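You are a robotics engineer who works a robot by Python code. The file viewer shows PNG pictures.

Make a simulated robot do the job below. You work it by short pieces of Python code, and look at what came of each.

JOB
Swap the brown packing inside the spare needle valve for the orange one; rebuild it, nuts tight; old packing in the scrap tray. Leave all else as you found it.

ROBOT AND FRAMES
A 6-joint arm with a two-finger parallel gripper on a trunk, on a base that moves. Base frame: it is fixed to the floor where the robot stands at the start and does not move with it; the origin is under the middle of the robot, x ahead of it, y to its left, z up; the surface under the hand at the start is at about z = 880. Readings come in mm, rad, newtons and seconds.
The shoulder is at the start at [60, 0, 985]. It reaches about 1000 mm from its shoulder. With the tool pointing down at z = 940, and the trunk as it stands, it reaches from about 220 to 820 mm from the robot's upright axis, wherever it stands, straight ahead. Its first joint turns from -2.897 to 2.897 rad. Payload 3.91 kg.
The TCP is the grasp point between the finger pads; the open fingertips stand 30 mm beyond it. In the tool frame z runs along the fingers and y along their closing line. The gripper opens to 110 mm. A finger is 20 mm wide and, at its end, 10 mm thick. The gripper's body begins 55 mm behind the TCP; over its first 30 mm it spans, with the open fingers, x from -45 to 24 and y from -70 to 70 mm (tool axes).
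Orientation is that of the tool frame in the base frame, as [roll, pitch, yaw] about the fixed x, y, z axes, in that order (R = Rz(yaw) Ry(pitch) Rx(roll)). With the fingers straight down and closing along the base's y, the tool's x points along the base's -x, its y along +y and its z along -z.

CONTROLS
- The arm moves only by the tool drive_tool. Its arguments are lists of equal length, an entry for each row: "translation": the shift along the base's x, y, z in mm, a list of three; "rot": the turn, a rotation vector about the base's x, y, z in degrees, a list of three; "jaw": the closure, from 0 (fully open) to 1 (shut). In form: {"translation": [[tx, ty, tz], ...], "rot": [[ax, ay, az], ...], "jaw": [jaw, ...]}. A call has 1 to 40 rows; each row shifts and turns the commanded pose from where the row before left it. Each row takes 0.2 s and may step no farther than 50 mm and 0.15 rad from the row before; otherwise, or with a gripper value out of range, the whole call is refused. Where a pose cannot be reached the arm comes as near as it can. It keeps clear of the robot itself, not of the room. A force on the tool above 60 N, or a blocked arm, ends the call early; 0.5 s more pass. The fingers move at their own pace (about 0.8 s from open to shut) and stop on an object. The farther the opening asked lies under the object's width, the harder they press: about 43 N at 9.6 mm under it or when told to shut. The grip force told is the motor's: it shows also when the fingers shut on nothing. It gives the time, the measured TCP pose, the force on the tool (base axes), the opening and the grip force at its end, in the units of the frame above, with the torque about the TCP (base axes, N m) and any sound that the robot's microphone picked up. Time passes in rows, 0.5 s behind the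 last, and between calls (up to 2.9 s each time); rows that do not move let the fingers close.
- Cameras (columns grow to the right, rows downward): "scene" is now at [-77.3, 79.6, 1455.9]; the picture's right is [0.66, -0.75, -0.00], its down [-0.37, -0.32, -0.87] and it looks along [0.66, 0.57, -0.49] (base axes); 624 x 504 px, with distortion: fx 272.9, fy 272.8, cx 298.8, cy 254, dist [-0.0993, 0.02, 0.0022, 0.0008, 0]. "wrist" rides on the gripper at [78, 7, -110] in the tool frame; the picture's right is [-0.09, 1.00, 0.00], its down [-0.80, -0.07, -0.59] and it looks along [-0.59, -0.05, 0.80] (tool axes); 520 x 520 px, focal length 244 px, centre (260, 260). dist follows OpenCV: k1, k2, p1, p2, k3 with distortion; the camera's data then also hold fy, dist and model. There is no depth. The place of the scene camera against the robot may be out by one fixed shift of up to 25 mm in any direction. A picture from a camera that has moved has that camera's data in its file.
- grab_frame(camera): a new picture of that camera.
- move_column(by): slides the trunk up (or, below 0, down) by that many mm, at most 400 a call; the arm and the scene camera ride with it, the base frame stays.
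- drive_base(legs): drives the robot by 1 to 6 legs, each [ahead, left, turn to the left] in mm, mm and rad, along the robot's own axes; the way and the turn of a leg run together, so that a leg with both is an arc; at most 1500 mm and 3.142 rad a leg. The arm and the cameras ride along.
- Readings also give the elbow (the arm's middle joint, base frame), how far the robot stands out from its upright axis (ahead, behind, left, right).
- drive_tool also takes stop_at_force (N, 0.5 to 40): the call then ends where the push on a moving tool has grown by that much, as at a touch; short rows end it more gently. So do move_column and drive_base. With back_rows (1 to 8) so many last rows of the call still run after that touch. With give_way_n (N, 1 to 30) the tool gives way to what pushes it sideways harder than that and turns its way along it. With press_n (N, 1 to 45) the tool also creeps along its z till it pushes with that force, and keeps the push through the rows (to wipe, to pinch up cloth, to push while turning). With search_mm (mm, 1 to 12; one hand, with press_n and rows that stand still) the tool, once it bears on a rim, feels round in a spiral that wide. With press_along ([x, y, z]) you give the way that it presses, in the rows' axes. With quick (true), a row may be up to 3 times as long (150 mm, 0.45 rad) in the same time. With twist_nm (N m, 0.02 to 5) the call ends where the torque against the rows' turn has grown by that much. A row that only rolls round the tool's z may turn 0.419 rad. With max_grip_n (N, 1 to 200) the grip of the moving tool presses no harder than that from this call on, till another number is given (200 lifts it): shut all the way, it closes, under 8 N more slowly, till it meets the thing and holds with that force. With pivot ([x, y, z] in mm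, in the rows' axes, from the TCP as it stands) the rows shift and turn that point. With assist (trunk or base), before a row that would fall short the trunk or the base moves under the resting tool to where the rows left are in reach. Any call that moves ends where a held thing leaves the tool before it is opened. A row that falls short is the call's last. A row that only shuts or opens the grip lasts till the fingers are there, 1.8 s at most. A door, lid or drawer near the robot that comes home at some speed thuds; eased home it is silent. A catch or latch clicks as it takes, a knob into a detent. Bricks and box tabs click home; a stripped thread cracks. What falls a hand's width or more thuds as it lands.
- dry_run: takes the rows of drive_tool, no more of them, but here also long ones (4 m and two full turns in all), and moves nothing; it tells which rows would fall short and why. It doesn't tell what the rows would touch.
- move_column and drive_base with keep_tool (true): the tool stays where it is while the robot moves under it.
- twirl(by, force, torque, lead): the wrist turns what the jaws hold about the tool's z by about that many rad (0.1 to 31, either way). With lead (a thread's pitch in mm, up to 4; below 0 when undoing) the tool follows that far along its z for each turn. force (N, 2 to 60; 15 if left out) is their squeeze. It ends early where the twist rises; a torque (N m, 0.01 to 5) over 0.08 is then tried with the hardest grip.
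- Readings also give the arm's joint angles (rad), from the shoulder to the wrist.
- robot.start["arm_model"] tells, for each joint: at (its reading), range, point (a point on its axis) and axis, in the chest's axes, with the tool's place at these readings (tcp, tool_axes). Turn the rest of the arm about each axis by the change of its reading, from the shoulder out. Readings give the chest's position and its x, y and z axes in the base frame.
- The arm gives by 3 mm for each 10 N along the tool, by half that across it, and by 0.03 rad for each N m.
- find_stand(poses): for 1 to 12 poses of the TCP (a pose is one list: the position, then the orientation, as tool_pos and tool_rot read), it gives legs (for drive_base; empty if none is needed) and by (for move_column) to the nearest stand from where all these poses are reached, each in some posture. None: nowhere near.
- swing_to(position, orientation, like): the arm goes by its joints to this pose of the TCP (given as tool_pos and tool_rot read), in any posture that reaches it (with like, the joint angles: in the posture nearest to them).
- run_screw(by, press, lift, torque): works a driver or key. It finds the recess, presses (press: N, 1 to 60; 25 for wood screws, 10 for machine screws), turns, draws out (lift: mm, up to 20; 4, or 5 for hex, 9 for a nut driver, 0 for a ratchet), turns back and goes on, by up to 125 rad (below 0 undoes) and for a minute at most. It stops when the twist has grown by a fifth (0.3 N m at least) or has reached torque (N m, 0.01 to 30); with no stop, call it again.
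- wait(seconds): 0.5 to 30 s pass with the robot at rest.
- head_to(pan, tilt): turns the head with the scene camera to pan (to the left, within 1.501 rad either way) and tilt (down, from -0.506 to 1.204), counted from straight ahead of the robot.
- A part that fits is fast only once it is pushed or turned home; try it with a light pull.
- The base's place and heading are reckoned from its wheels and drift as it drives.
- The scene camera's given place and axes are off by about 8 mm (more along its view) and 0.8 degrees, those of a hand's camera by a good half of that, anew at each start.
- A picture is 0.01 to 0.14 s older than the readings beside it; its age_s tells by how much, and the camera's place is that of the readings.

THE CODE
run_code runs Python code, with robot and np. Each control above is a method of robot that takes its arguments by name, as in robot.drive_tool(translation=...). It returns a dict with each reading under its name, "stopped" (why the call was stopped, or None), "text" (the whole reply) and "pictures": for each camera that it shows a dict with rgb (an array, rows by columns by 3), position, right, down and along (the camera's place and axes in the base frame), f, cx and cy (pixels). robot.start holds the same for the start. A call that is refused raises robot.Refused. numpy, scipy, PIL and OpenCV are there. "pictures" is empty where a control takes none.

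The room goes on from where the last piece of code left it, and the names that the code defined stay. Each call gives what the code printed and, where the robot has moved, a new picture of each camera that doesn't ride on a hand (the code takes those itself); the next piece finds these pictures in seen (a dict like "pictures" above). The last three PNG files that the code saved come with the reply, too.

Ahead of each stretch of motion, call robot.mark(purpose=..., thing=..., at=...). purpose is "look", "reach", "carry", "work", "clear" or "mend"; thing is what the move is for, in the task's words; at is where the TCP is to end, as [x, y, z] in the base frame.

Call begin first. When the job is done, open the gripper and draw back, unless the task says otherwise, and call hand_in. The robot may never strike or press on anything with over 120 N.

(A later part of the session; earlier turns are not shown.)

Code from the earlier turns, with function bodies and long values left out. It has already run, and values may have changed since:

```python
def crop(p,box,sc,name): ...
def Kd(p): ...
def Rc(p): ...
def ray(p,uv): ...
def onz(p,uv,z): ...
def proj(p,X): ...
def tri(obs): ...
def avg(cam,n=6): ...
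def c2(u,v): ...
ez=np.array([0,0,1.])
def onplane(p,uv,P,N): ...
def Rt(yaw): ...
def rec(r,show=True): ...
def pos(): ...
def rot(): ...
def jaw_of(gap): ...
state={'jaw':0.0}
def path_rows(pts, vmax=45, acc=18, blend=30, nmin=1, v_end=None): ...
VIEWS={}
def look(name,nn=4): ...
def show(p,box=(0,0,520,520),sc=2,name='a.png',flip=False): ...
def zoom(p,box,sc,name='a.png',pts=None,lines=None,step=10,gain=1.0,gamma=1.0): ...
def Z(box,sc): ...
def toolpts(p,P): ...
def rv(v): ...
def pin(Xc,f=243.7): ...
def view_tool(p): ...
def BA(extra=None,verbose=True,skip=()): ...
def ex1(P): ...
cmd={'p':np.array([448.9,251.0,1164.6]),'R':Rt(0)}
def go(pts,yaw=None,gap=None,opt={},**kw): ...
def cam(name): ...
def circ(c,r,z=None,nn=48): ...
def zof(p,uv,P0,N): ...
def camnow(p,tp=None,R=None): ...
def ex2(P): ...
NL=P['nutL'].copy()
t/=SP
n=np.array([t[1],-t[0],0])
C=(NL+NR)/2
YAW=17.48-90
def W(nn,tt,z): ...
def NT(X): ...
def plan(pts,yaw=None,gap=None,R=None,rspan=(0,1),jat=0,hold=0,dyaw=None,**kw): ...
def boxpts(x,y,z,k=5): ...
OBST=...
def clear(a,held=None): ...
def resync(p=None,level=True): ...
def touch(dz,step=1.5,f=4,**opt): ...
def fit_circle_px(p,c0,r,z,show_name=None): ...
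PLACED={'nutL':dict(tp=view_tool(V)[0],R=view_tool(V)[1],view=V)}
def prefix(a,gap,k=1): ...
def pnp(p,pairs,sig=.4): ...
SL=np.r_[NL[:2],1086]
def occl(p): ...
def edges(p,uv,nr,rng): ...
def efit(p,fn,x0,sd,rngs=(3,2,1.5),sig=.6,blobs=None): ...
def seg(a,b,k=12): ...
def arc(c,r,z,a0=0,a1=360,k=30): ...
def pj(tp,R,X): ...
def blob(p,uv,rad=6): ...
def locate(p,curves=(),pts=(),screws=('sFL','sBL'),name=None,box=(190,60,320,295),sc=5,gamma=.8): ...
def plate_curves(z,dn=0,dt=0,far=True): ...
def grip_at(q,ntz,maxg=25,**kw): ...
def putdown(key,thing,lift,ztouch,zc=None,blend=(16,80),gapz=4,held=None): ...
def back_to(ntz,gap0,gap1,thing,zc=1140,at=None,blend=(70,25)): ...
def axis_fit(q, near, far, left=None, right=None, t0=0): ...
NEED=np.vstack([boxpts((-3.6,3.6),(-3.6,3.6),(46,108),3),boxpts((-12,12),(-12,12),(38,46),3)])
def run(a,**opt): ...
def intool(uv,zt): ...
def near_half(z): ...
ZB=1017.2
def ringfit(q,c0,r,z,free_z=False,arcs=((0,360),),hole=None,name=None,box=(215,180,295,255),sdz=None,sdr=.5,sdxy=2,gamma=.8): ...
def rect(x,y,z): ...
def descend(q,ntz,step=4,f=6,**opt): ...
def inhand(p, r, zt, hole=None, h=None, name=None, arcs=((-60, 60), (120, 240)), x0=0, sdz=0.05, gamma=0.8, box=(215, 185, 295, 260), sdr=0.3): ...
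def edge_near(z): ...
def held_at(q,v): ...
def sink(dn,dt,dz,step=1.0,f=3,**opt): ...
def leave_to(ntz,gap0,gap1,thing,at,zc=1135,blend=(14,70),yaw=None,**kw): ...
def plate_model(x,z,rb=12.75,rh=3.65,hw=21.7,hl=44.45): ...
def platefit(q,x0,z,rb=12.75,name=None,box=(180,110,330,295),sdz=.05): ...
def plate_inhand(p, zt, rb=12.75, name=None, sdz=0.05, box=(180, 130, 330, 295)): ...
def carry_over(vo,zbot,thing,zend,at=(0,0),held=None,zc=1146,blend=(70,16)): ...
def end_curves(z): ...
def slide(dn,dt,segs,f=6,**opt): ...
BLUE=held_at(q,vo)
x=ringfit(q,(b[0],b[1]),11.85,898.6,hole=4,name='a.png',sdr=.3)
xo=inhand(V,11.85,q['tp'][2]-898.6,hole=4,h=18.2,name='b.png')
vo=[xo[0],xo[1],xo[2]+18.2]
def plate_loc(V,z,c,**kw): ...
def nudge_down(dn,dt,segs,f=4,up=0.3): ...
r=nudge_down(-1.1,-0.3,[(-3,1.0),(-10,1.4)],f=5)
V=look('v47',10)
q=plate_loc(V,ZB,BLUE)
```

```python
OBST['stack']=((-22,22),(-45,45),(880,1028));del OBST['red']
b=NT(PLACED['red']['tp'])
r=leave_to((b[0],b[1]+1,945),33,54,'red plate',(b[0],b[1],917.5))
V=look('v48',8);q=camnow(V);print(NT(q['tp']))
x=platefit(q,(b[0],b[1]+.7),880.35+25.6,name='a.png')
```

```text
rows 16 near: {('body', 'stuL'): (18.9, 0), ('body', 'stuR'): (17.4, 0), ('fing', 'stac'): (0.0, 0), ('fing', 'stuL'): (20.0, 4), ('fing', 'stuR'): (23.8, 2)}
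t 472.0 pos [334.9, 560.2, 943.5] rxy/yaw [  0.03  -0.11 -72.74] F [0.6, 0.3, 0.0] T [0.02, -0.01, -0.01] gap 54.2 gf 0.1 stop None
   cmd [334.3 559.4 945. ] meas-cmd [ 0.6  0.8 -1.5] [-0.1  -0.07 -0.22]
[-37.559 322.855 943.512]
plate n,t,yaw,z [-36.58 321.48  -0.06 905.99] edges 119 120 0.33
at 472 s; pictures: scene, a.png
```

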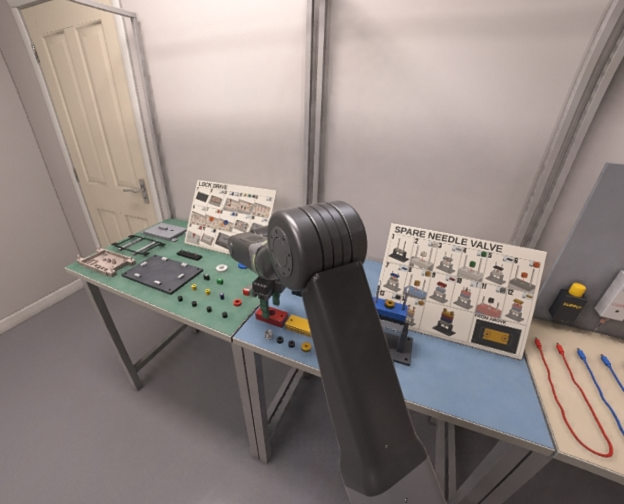

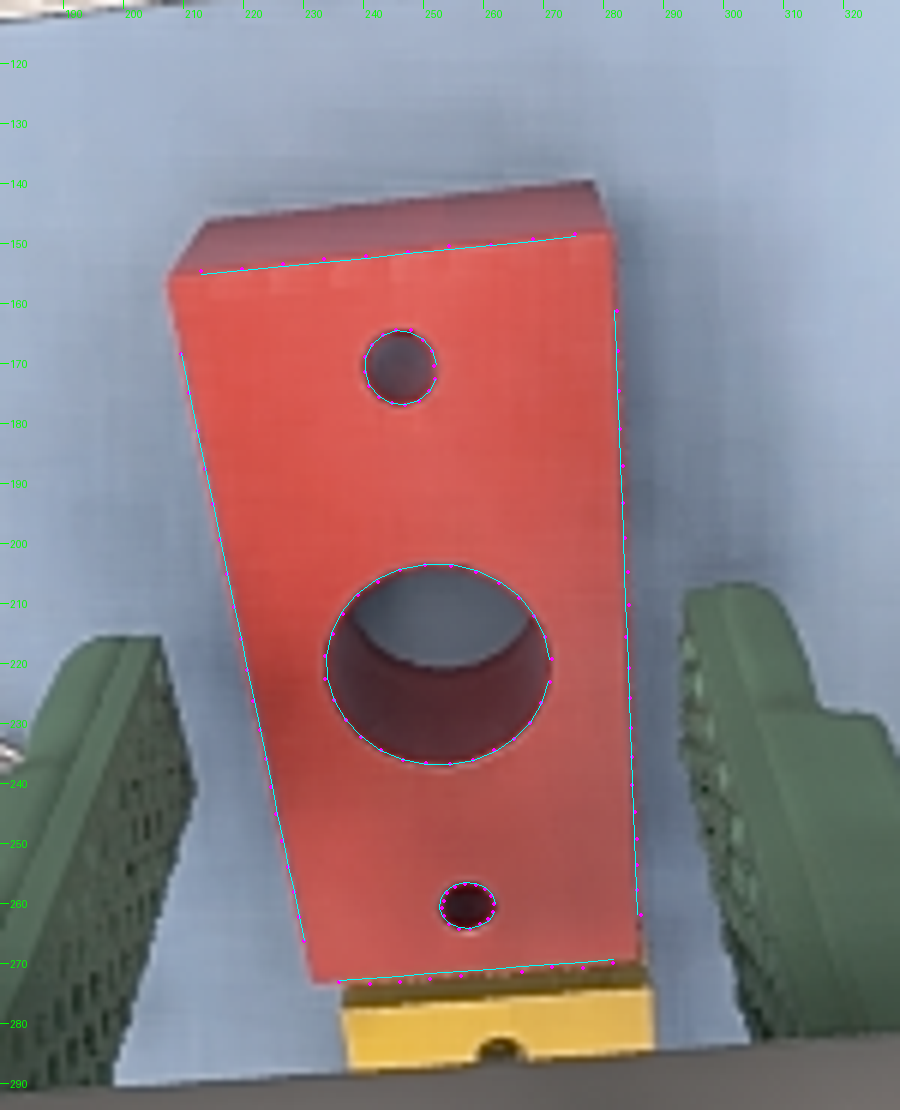

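```python
cmd['R']=rv(np.radians([0,0,-.12]))@cmd['R']
r=grip_at(q,(x[0]-.3,x[1],917.5),maxg=200,yaw=YAW)
V=look('red_regrip',8);q=camnow(V);print(NT(q['tp']))
xp=plate_inhand(V,q['tp'][2]-905.95,12.75,sdz=.6)
assert 41<r['finger_gap']<45
vo=[xp[1],xp[0],xp[3]+25.6]
MEAN=np.array([-.1,-.3])
r=carry_over(vo,1092.5,'red plate',ZB,held=boxpts((-44,44),(-22,22),(xp[3],vo[2]),9),zc=1148)
V=look('v49',10)
q=locate(V,[],name='a.png',box=(180,50,330,295));xp=plate_inhand(V,xp[3],12.75,sdz=.5);vo=[xp[1],xp[0],xp[3]+25.6];print(held_at(q,vo),'cmd',NT(cmd['p']))
```

```text
t 474.0 pos [334.6, 556.4, 918.3] rxy/yaw [ -0.03  -0.23 -72.17] F [0.0, -0.9, 0.0] T [0.08, 0.03, -0.02] gap 43.4 gf 43.0 stop None
   cmd [335.3 558.3 919. ] meas-cmd [-0.7 -1.9 -0.7] [-0.23 -0.04  0.35]
[-38.477 319.302 918.461]
in hand y,x,turn,ztop,pitch [ 0.31  2.9  -0.24 12.15 -0.17] sd [0.07 0.14 0.13 0.29 0.3 ] edges 98 120 0.28
rows 15 near: {('fing', 'stuL'): (29.1, 14), ('fing', 'stuR'): (25.1, 14), ('held', 'yel'): (10.0, 0), ('held', 'stuL'): (6.5, 14), ('held', 'stuR'): (6.5, 14)}
t 477.6 pos [466.6, 259.4, 1129.8] rxy/yaw [ -0.15  -0.29 -72.17] F [-0.6, 0.8, -3.4] T [-0.02, -0.02, -0.01] gap 43.4 gf 42.7 stop None
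   cmd [ 467.6  260.7 1130.2] meas-cmd [-1.  -1.3 -0.4] [-0.32  0.05  0.35]
tool n,t,z [  -1.18   -2.78 1130.01] corr [-0.4  0.9 -0.2] [0.09 0.04 0.03] edges 0 0 0 pts [ 0.1  0.  -0.1 -0.1] tilt [-0.26  0.    0.37]
in hand y,x,turn,ztop,pitch [ 0.31  2.88 -0.24 12.23 -0.15] sd [0.06 0.12 0.12 0.25 0.28] edges 100 120 0.24
[  -0.949   -0.055 1092.169] cmd [  -0.209   -2.604 1130.249]
at 478 s; pictures: scene, a.png
```

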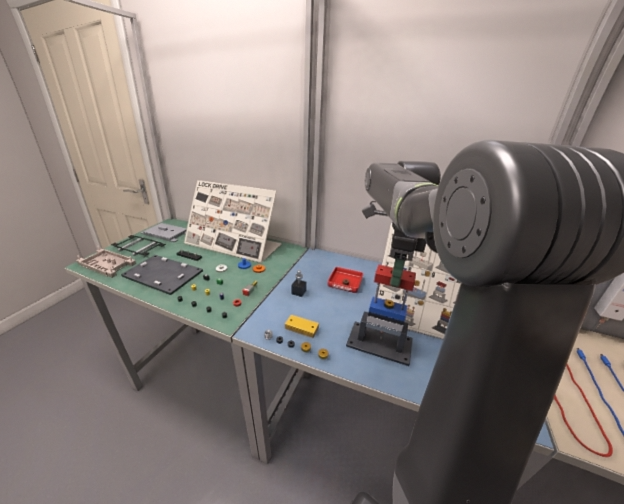

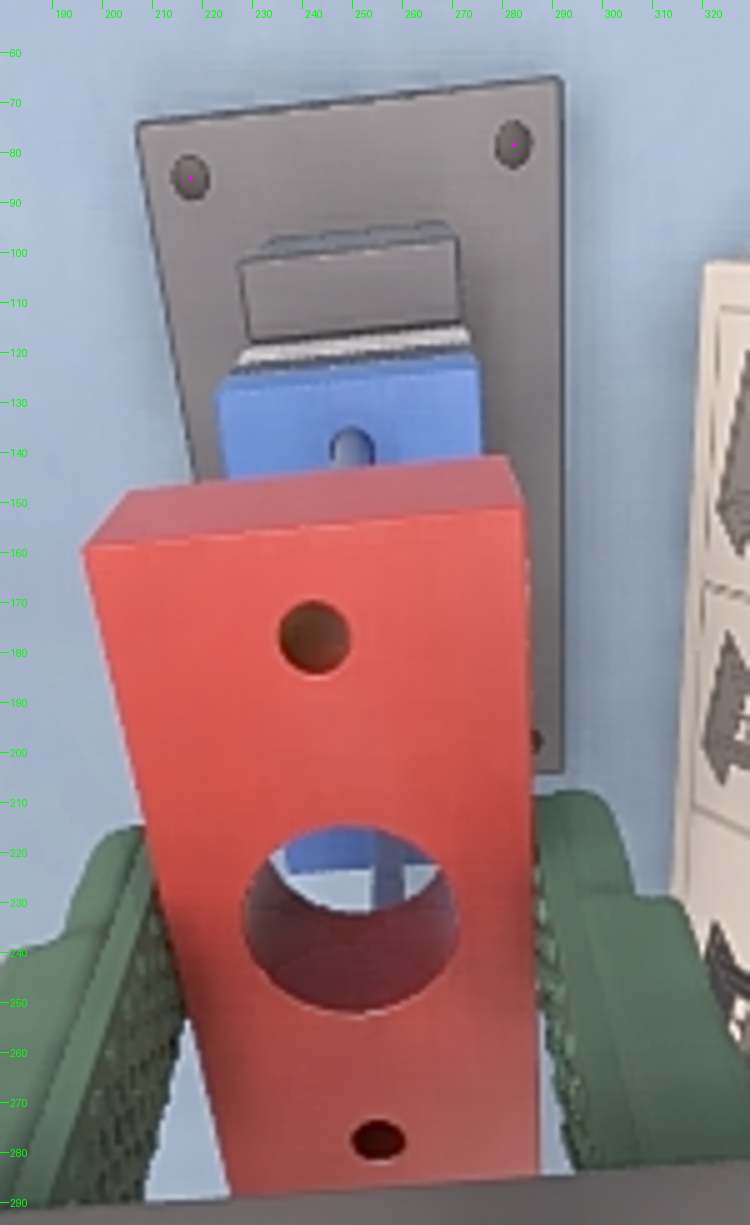

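```python
r=slide(0.15,0,[(-4,4),(-6,1.5),(-7,3.5),(-7,1.75),(-36,5),(-21,1.75)],f=9)
V=look('v50',10)
q=locate(V,[],name='a.png',box=(180,50,330,295));print(held_at(q,vo))
```

```text
t 484.2 pos [468.4, 259.3, 1055.5] rxy/yaw [ -0.03  -0.23 -72.17] F [0.3, -0.9, -0.5] T [0.07, 0.0, -0.01] gap 43.4 gf 42.2 stop stopped in row 31: the force on the tool changed by as much as was asked; the commanded pose now lies on the row's line, as far along as the tool got
   rows 31 at [   0.5   -3.9 1055.9]
tool n,t,z [  -0.06   -3.13 1055.6 ] corr [-0.8  0.6 -0.3] [0.03 0.06 0.01] edges 0 0 0 pts [ 0.1 -0.1 -0.2 -0. ] tilt [-0.21 -0.02  0.36]
[   0.204   -0.379 1017.762]
at 484 s; pictures: scene, a.png
```

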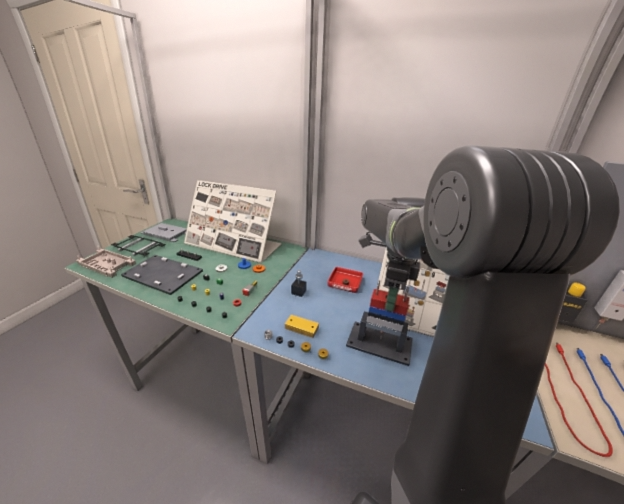

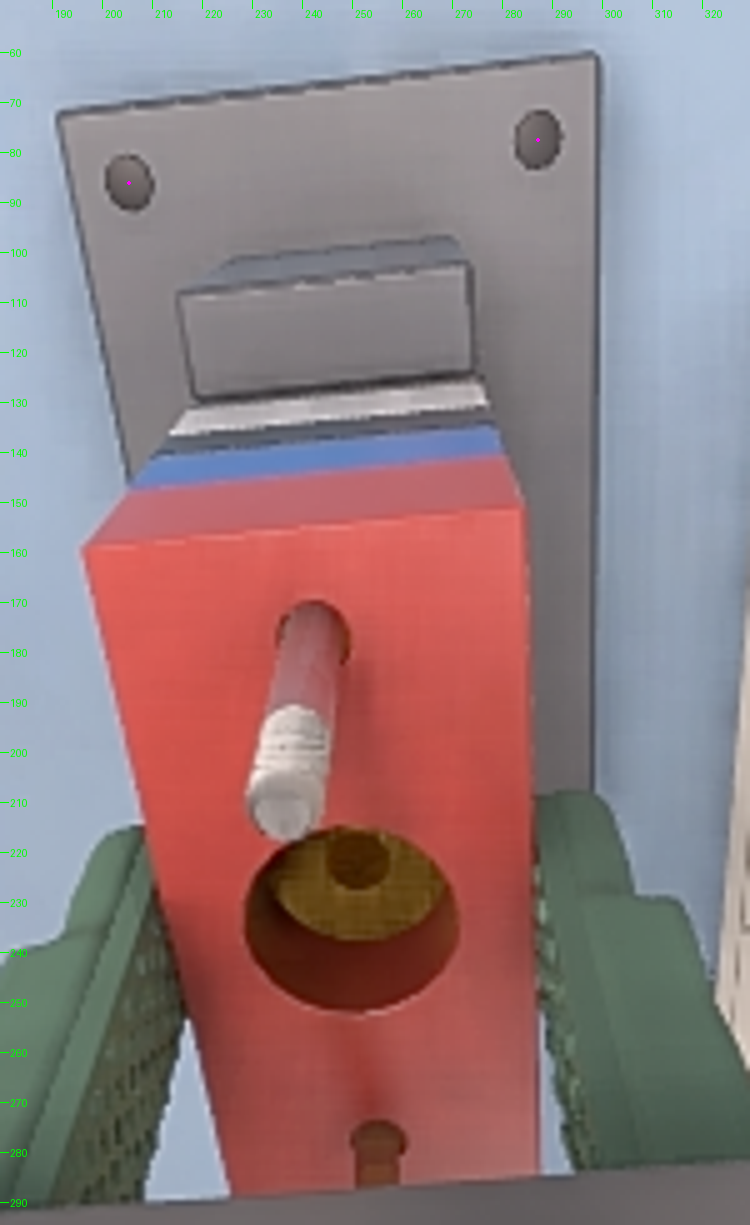

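```python
RED=held_at(q,vo)
OBST['stack']=((-22,22),(-45,45),(880,1043))
b=NT(PLACED['needle']['tp']);h=NT(cmd['p']);state['jaw']=jaw_of(54)
a=prefix(plan([W(h[0],h[1],1136),W(35,95,1134),W(b[0]+.5,b[1]+1,1055),W(b[0]+.5,b[1]+1,1012)],yaw=YAW,gap=26,jat=.4,blend=[16,45,30]),54);clear(a)
robot.mark(purpose='reach',thing='needle',at=W(*b).tolist())
r=run(a)
V=look('v51',10);q=camnow(V);print(NT(q['tp']))
zoom(V,(210,155,300,245),12,'a.png',step=5,gamma=.7)
S=avg('scene',8);crop(S,(275,245,335,305),10,'c.png')
```

```text
rows 14 near: {('body', 'stuL'): (26.6, 0), ('body', 'stuR'): (24.9, 0), ('fing', 'stac'): (4.9, 0), ('fing', 'need'): (9.1, 13), ('fing', 'stuL'): (20.9, 4)}
t 488.5 pos [493.0, 586.0, 1010.4] rxy/yaw [ -0.03   0.06 -72.05] F [0.3, -0.6, -0.5] T [0.01, 0.02, -0.01] gap 26.3 gf 0.1 stop None
   cmd [ 491.5  585.  1012. ] meas-cmd [ 1.5  1.  -1.6] [0.04 0.05 0.47]
[ 121.519  299.937 1010.537]
at 489 s; pictures: scene, a.png, c.png
```

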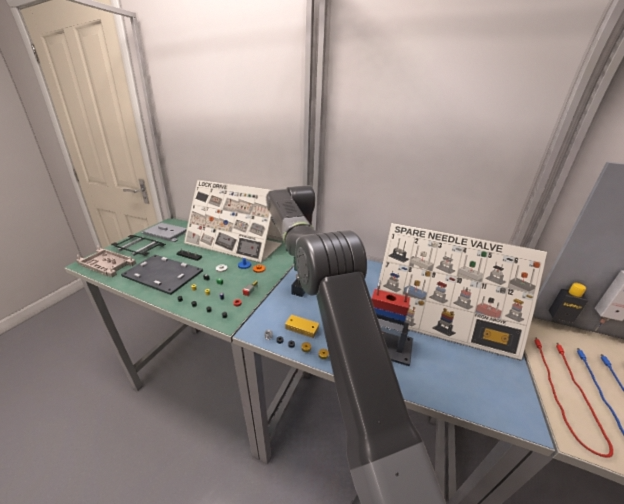

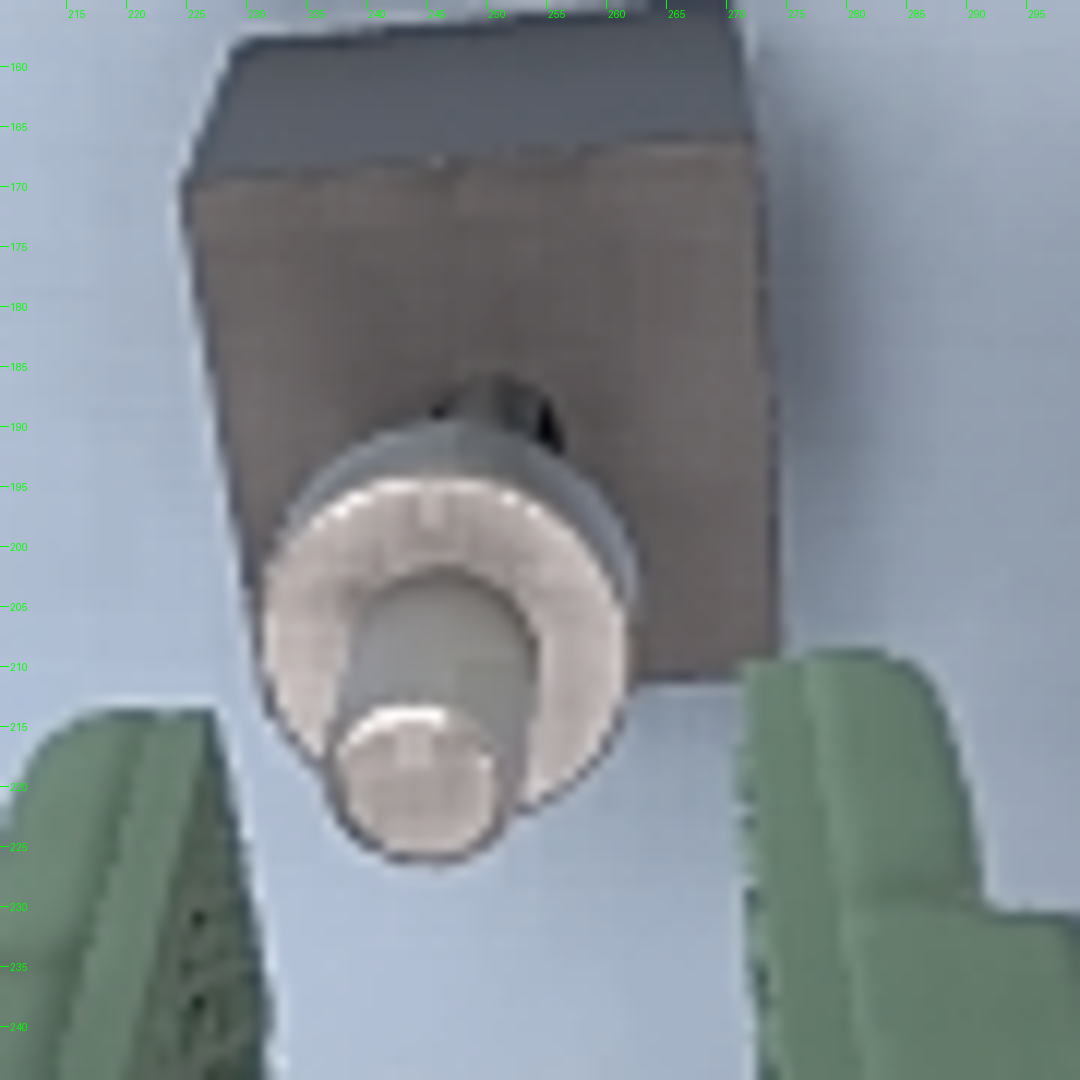

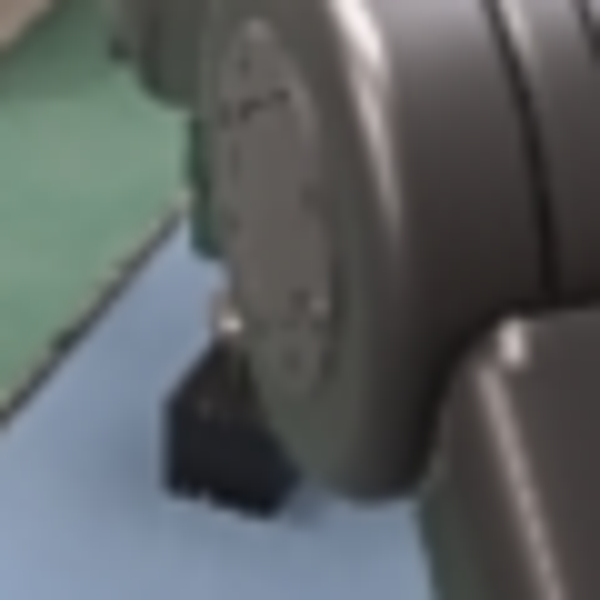

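```python
zq=Z((210,155),12)
def cubefit(q,name=None):
    def fn(x):
        L=[seg((-19.8,19.8),(19.8,19.8)),seg((-19.8,19.8),(-19.8,0)),seg((19.8,19.8),(19.8,-15))]
        return [pj(q['tp'],q['tR'],C+(l[:,:1]+x[0])*n+(l[:,1:]+x[1])*t+920.2*ez) for l in L]
    x,I=efit(q,fn,[120.3,299.5],[3,3],rngs=(4,2.5,1.5));print('cube',x.round(2),I['n'],I['rms']);return x
cb=cubefit(q)
xc=ringfit(q,(118,299),11.5,954.7,arcs=((-70,70),(70,120),(240,290)),sdr=.3,sdxy=3,name='a.png',box=(210,155,300,245))
top=NT(onz(q,zq(416,790),972.7));print('top',top)
q0=camnow(VIEWS['needle_down']);cb0=cubefit(q0)
xc0=ringfit(q0,(119.5,298.6),11.5,954.7,arcs=((-45,45),),sdr=.05,sdxy=3)
top0=NT(onz(q0,Z((205,145),9)(413,790),972.7));print('top as set down',top0)
print('lean now',np.degrees((top[:2]-cb)/52.5),np.degrees((xc[:2]-cb)/34.5),'as set down',np.degrees((top0[:2]-cb0)/52.5),np.degrees((xc0[:2]-cb0)/34.5))
```

```text
cube [120.18 300.15] 34 0.43
ring n,t,z,r,hole [117.46 299.64 954.7   11.54   1.  ] edges 26 26 0.34
top [116.757 299.494 972.7  ]
cube [120.14 299.06] 32 0.36
ring n,t,z,r,hole [119.31 298.91 954.7   11.5    1.  ] edges 8 9 0.59
top as set down [119.634 298.521 972.7  ]
lean now [-3.736 -0.72 ] [-4.517 -0.854] as set down [-0.554 -0.584] [-1.383 -0.25 ]
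at 489 s; pictures: a.png
```

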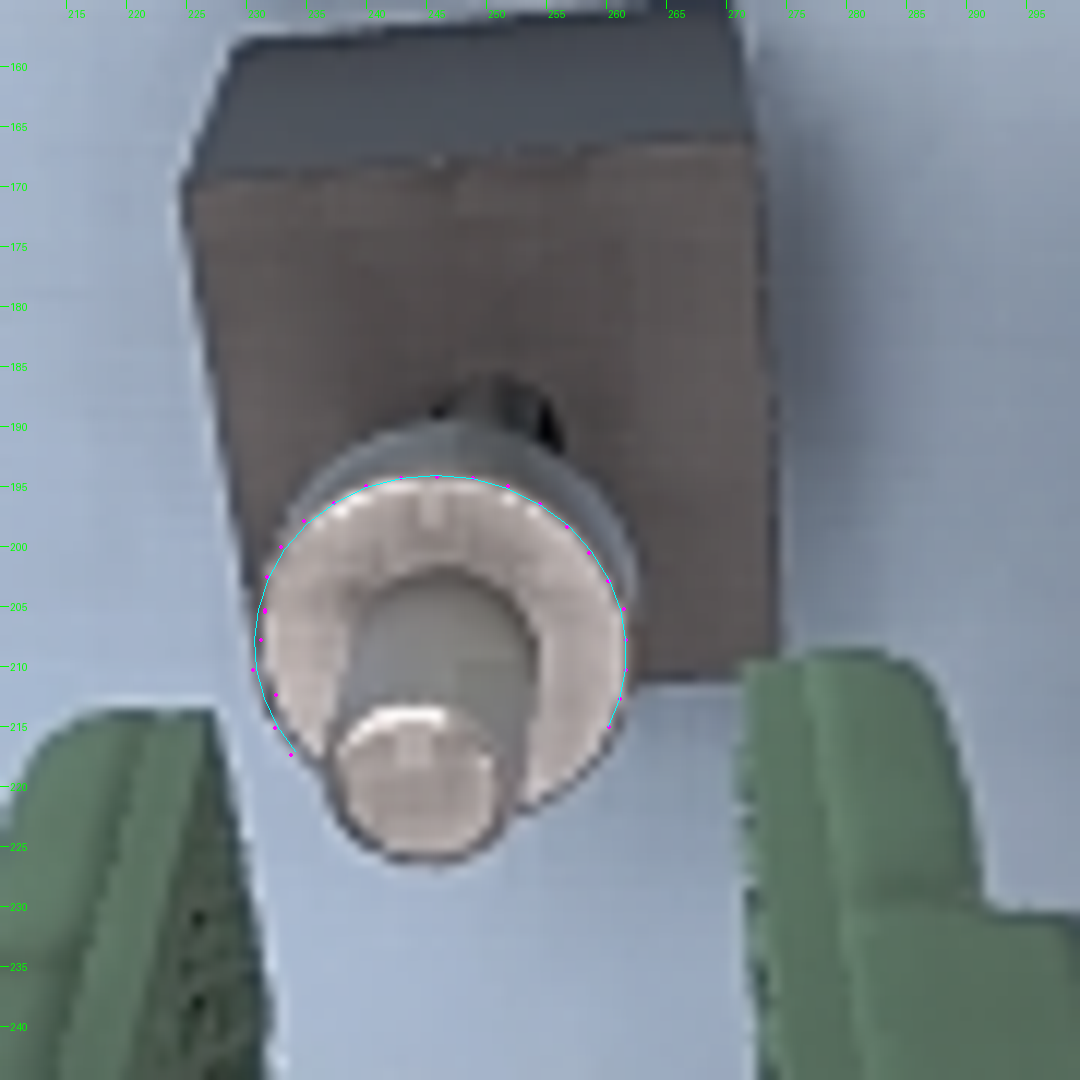

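```python
cmd['R']=rv(np.radians([0,0,.3]))@cmd['R']
r=grip_at(q,(119.9,299.8,993.3),maxg=200,yaw=YAW)
V=look('needle_regrip',10);q=camnow(V);print(NT(q['tp']))
zoom(V,(205,145,305,255),9,'b.png',step=5,gamma=.7)
assert 9<r['finger_gap']<13
cb=cubefit(q);xc=ringfit(q,(119.9,299.8),11.5,954.7,arcs=((-45,45),),sdr=.05,sdxy=3)
h=NT(cmd['p'])
a=plan([W(h[0],h[1],1062),W(62,85,1166),W(0,0,1168),W(0,0,1143)],yaw=YAW,blend=[22,50,14],vmax=42,acc=12);clear(a,NEED);print(robot.dry_run(**a)['text'])
```

```text
t 490.2 pos [491.0, 583.5, 994.2] rxy/yaw [ -0.21   0.11 -72.69] F [-0.2, -0.1, -0.6] T [0.0, 0.02, 0.01] gap 10.5 gf 42.4 stop None
   cmd [490.  584.4 994.8] meas-cmd [ 1.  -0.9 -0.6] [ 0.05  0.23 -0.16]
[119.227 298.187 994.565]
cube [119.91 299.4 ] 35 0.32
ring n,t,z,r,hole [122.01 300.33 954.7   11.5    1.  ] edges 7 9 0.81
rows 14 near: {('fing', 'need'): (0.0, 0), ('held', 'stac'): (0.0, 12), ('held', 'cube'): (0.0, 0), ('held', 'need'): (0.0, 0), ('held', 'stuL'): (11.9, 11), ('held', 'stuR'): (21.8, 13)}
every row is in reach
at 490 s; pictures: scene, b.png
```

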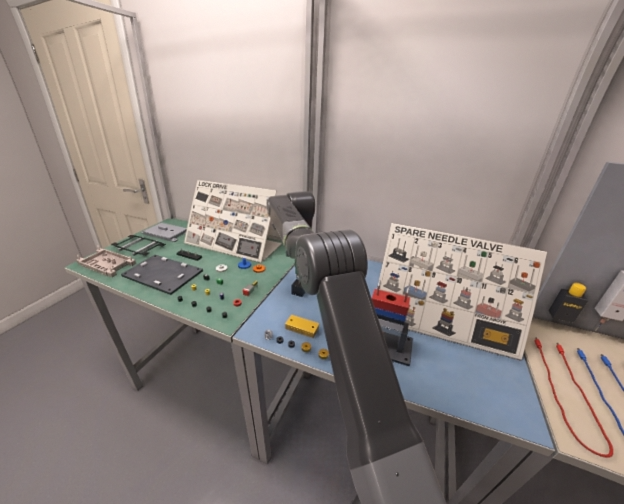

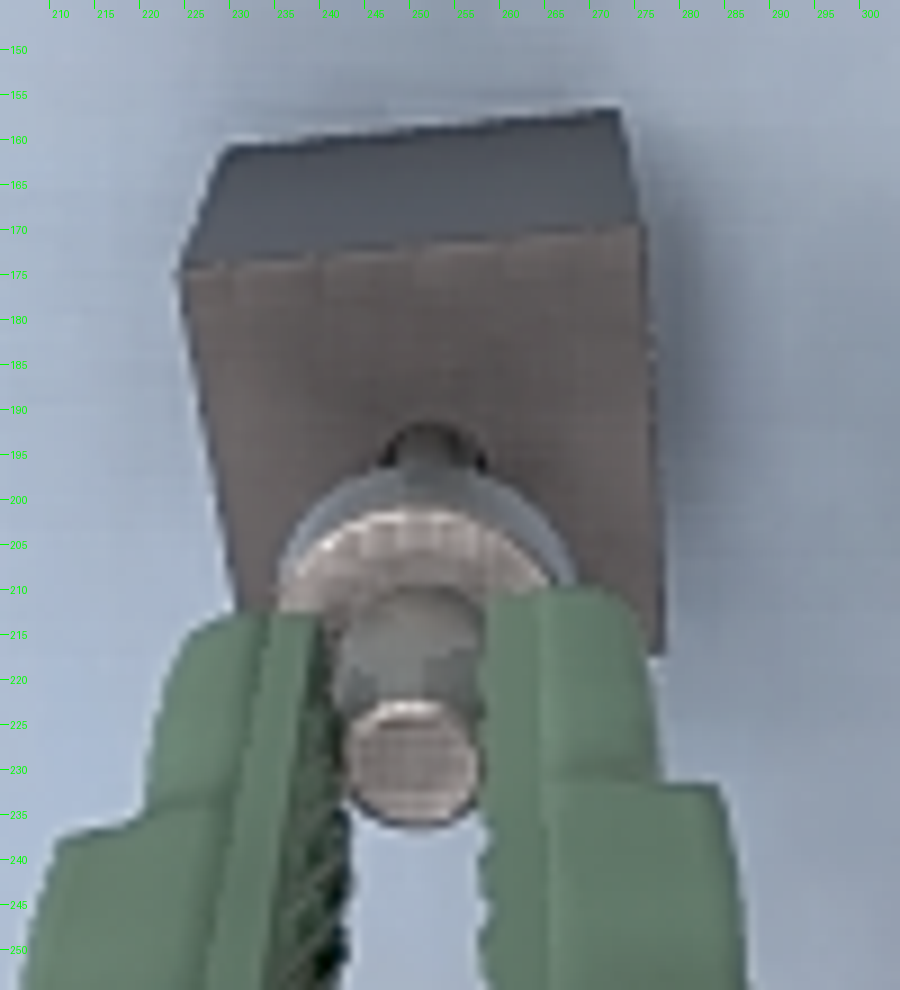

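```python
zq=Z((205,145),9);zt=q['tp'][2]-972.7
hd=intool(zq(413,769),zt);print('head in hand',hd)
vo=np.array([hd[0],0.5,zt+87.5])
del OBST['needle']
nn,tt=0.3-vo[1]+.1,-vo[0]+.3
a=plan([W(h[0],h[1],1064),W(62,85,1168),W(nn,tt,1170),W(nn,tt,1027.7+6+vo[2])],yaw=YAW,blend=[22,50,14],vmax=42,acc=12)
robot.mark(purpose='carry',thing='needle',at=W(nn,tt,1076).tolist())
r=run(a)
V=look('v52',10)
q=plate_loc(V,1042.8,RED,name='a.png',box=(180,50,330,295));print(held_at(q,vo),'cmd',NT(cmd['p']))
zoom(V,(220,160,290,240),14,'c.png',step=5,gamma=.6,lines=[proj(q,circ(W(.6,0,0),4.05,1027.5))])
S=avg('scene',8);zoom(S,(365,245,425,325),12,'b.png')
```

```text
head in hand [ 0.502  0.09  21.865]
t 493.4 pos [469.1, 262.6, 1144.2] rxy/yaw [ -0.21   0.11 -72.69] F [1.2, 0.0, -0.8] T [-0.05, 0.01, -0.02] gap 10.5 gf 43.3 stop None
   cmd [ 467.   263.  1143.1] meas-cmd [ 2.1 -0.4  1.1] [ 0.05  0.23 -0.16]
tool n,t,z [   1.59   -2.03 1139.33] corr [ 0.4 -0.6 -4.5] [0.06 0.13 0.03] edges 39 48 0.55 pts [-0.5 -0.   0.  -0.1] tilt [ 0.06  0.25 -0.13]
[   1.679   -1.282 1029.962] cmd [  -0.1     -0.202 1143.065]
at 493 s; pictures: scene, a.png, c.png, b.png
```

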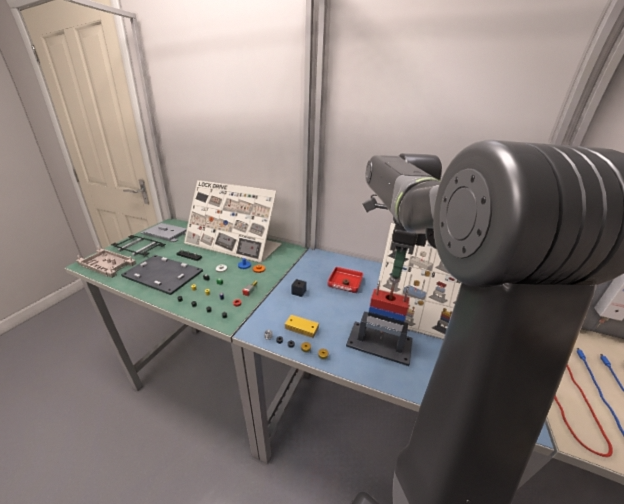

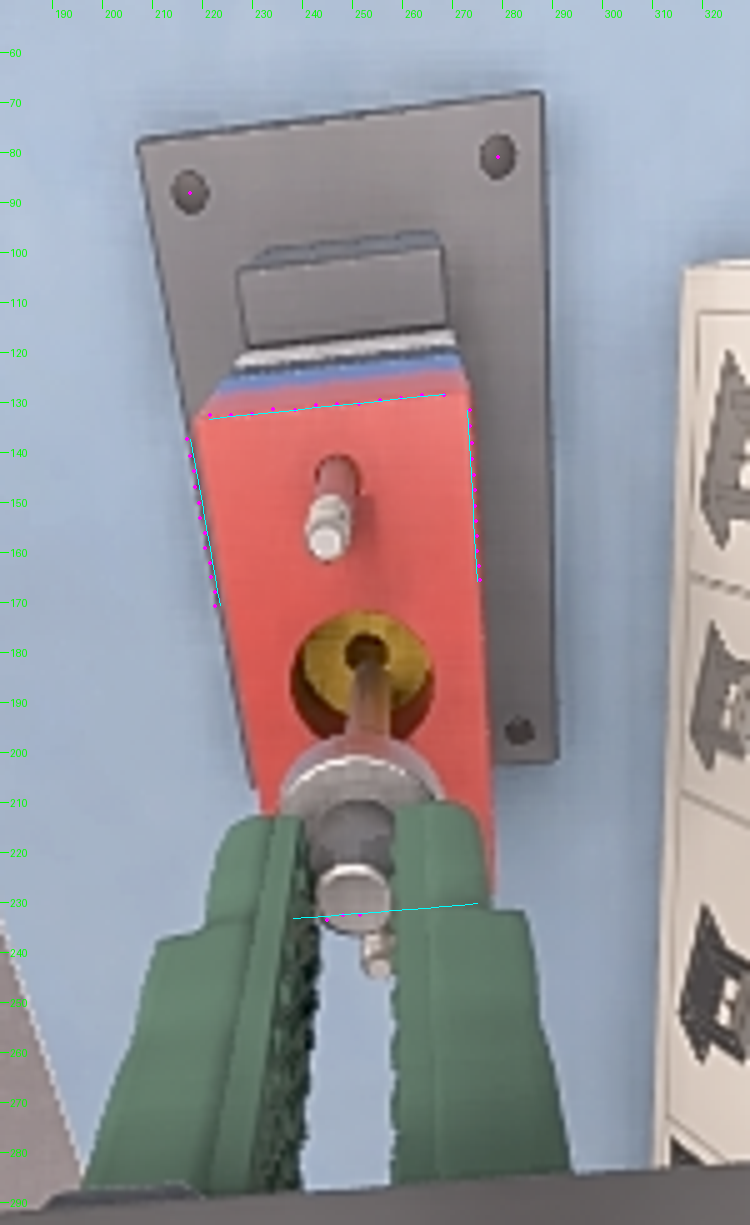

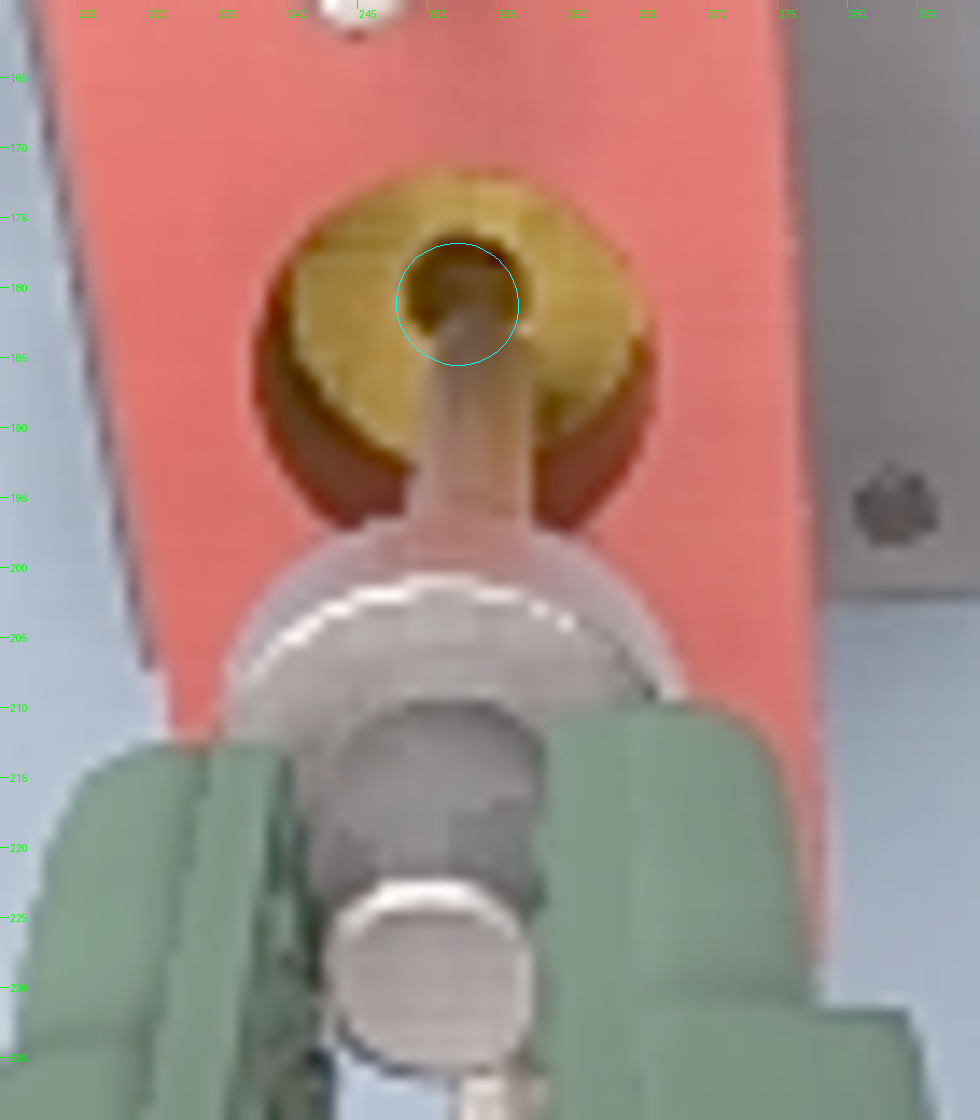

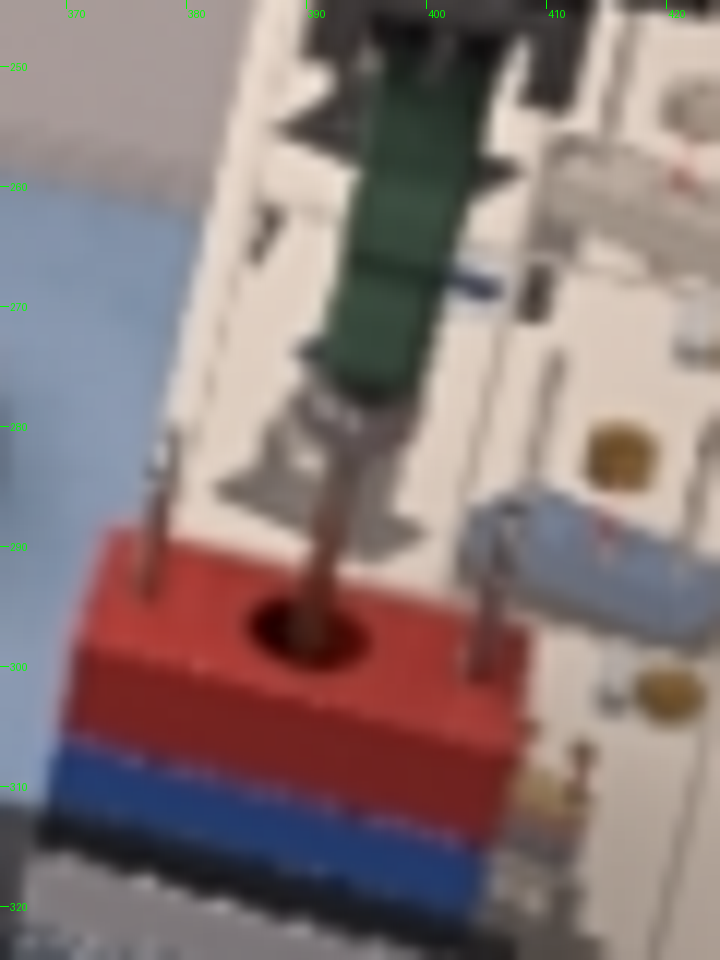

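```python
zq=Z((220,160),14);za5=Z((180,50),5)
q=locate(V,[arc(W(RED[0],RED[1],0),12.75,1042.8,50,130,10),arc(W(RED[0],RED[1],0),12.75,1042.8,230,310,10)],pts=[(SL,za5(327,543))])
print('shaft in tool',intool(zq(425,360),99),intool(zq(533,360),99),'end',intool(zq(478,305),101))
print('gland hole',NT(onz(q,zq(468,289),1027.6)),'tip',held_at(q,vo))
```

```text
tool n,t,z [   0.86   -1.41 1143.66] corr [-0.5 -0.2 -0.1] [-0.01 -0.03  0.03] edges 20 20 0.31 pts [-0.4  0.   0.1 -0.  -0.1  0. ] tilt [-0.02  0.08 -0.12]
shaft in tool [ 2.677 -2.267 99.   ] [ 2.049  4.507 99.   ] end [  5.17    1.323 101.   ]
gland hole [   0.679    0.023 1027.6  ] tip [   1.195   -0.884 1034.299]
at 493 s; pictures: none, as the robot has not moved
```

```python
ax=cmd['R']@np.array([0.011,0.011,1.]);ax/=np.linalg.norm(ax);w=np.cross(ax,-ez)
d=W(0.0,0.3,cmd['p'][2]-3)-cmd['p']
r=run(dict(translation=[d.tolist()],rot=[np.degrees(w).tolist()],jaw=[1.0]))
vo=np.array([1.5,1.15,zt+87.5])
r=slide(0,0,[(-16,2),(-42,3.5),(-12,1.5)],f=7)
V=look('v53',10)
q=locate(V,[arc(NL,2,1086,k=10)],name='a.png',box=(180,50,330,295));print(held_at(q,vo),'head',held_at(q,hd))
```

```text
t 493.9 pos [468.8, 263.0, 1141.3] rxy/yaw [ -0.49  -0.74 -72.74] F [0.2, -0.1, -0.7] T [0.02, -0.03, -0.02] gap 10.5 gf 42.8 stop None
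   cmd [ 466.9  263.5 1140.1] meas-cmd [ 1.9 -0.5  1.2] [-0.07 -0.17 -0.22]
t 500.0 pos [469.8, 262.4, 1076.4] rxy/yaw [ -0.38  -0.74 -72.74] F [-0.8, 0.6, 1.8] T [0.05, 0.01, 0.0] gap 10.5 gf 42.8 stop stopped in row 28: the force on the tool changed by as much as was asked; the commanded pose now lies on the row's line, as far along as the tool got
   rows 28 at [   0.7   -1.7 1077.3]
tool n,t,z [   0.01   -1.68 1077.46] corr [-0.7 -0.2  0.2] [0.18 0.24 0.01] edges 5 10 0.5 pts [ 0.1 -0.1 -0.5 -0. ] tilt [-0.65  0.39 -0.19]
[  0.083  -1.152 968.079] head [  -0.115   -1.374 1055.591]
at 500 s; pictures: scene, a.png
```

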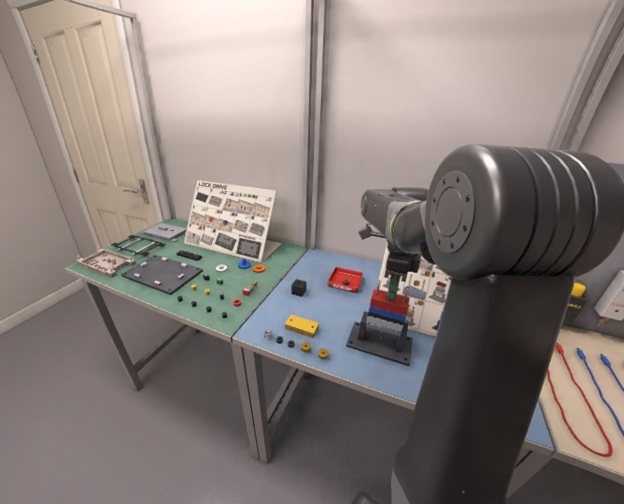

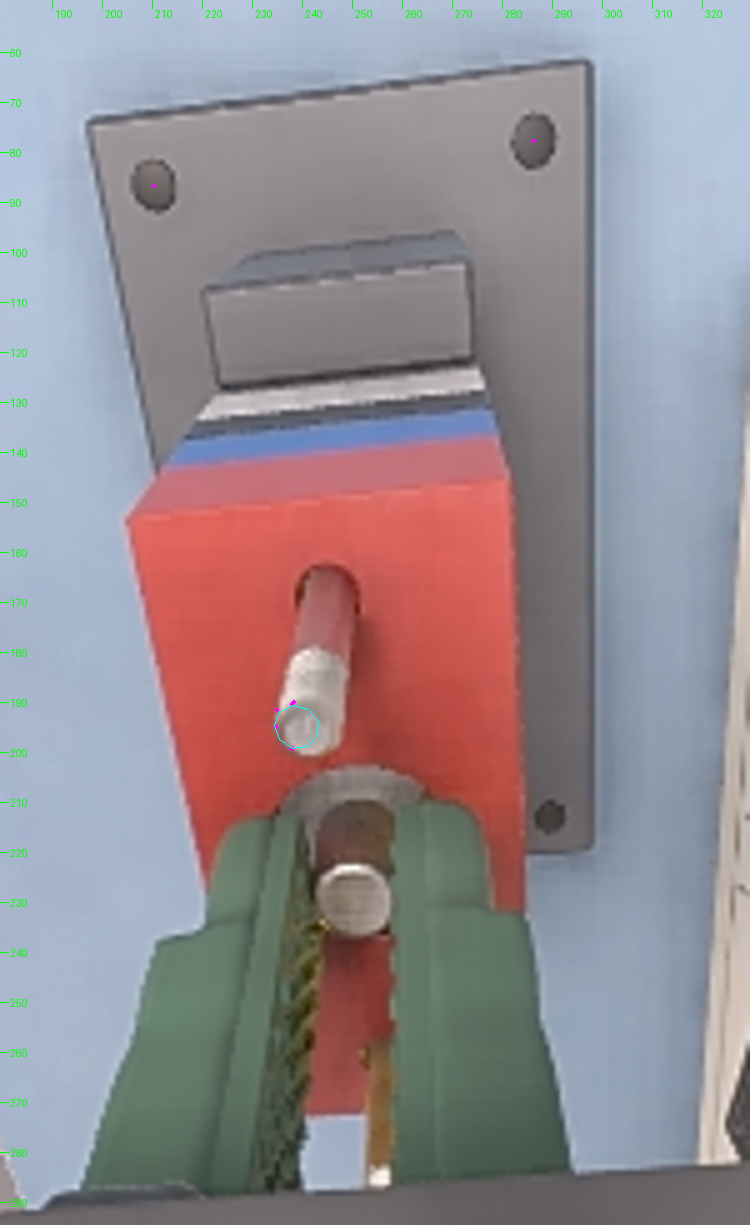

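```python
robot.mark(purpose='clear',thing='needle',at=cmd['p'].tolist())
r=run(dict(translation=[[0,0,0]],rot=[[0,0,0]],jaw=[jaw_of(31)]))
V=look('v54',10)
q=locate(V,[seg(W(RED[0]-21.65,44.4,1042.8),W(RED[0]-21.65,14,1042.8)),seg(W(RED[0]+21.65,44.4,1042.8),W(RED[0]+21.65,14,1042.8))],pts=[(SL,za5(303,730))])
L=[proj(q,circ(C,5.0,1054.6)),proj(q,circ(C,5.7,1036.8)),proj(q,circ(W(RED[0],RED[1],0),12.75,1042.8))]
zoom(V,(215,185,295,255),12,'a.png',step=5,lines=L)
q1=locate(VIEWS['v21'],plate_curves(1042.8)+[arc(NL,2,1086,k=10)])
zoom(VIEWS['v21'],(215,185,295,255),12,'b.png',step=5,lines=[proj(q1,circ(C,5.0,1054.6)),proj(q1,circ(C,5.7,1036.8)),proj(q1,circ(C,12.75,1042.8))])
```

```text
t 500.8 pos [466.9, 262.6, 1075.7] rxy/yaw [ -0.49  -0.74 -72.74] F [0.4, 0.0, -0.9] T [-0.07, -0.01, 0.0] gap 30.5 gf 0.1 stop None
   cmd [ 466.9  263.5 1076.8] meas-cmd [-0.  -0.9 -1.1] [-0.07 -0.17 -0.22]
tool n,t,z [  -0.45   -1.96 1075.73] corr [ 0.2 -0.8  0. ] [0.39 0.28 0.02] edges 24 24 0.43 pts [-0.6  0.1 -0.1 -0.1 -0.4 -0. ] tilt [-0.5   0.44 -0.21]
tool n,t,z [   0.47   -0.05 1073.67] corr [-0.6  0.2 -0.2] [ 0.14  0.04 -0.01] edges 35 62 0.36 pts [-0.  -0.1 -0.  -0. ] tilt [0.21 0.1  0.01]
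at 501 s; pictures: scene, a.png, b.png
```

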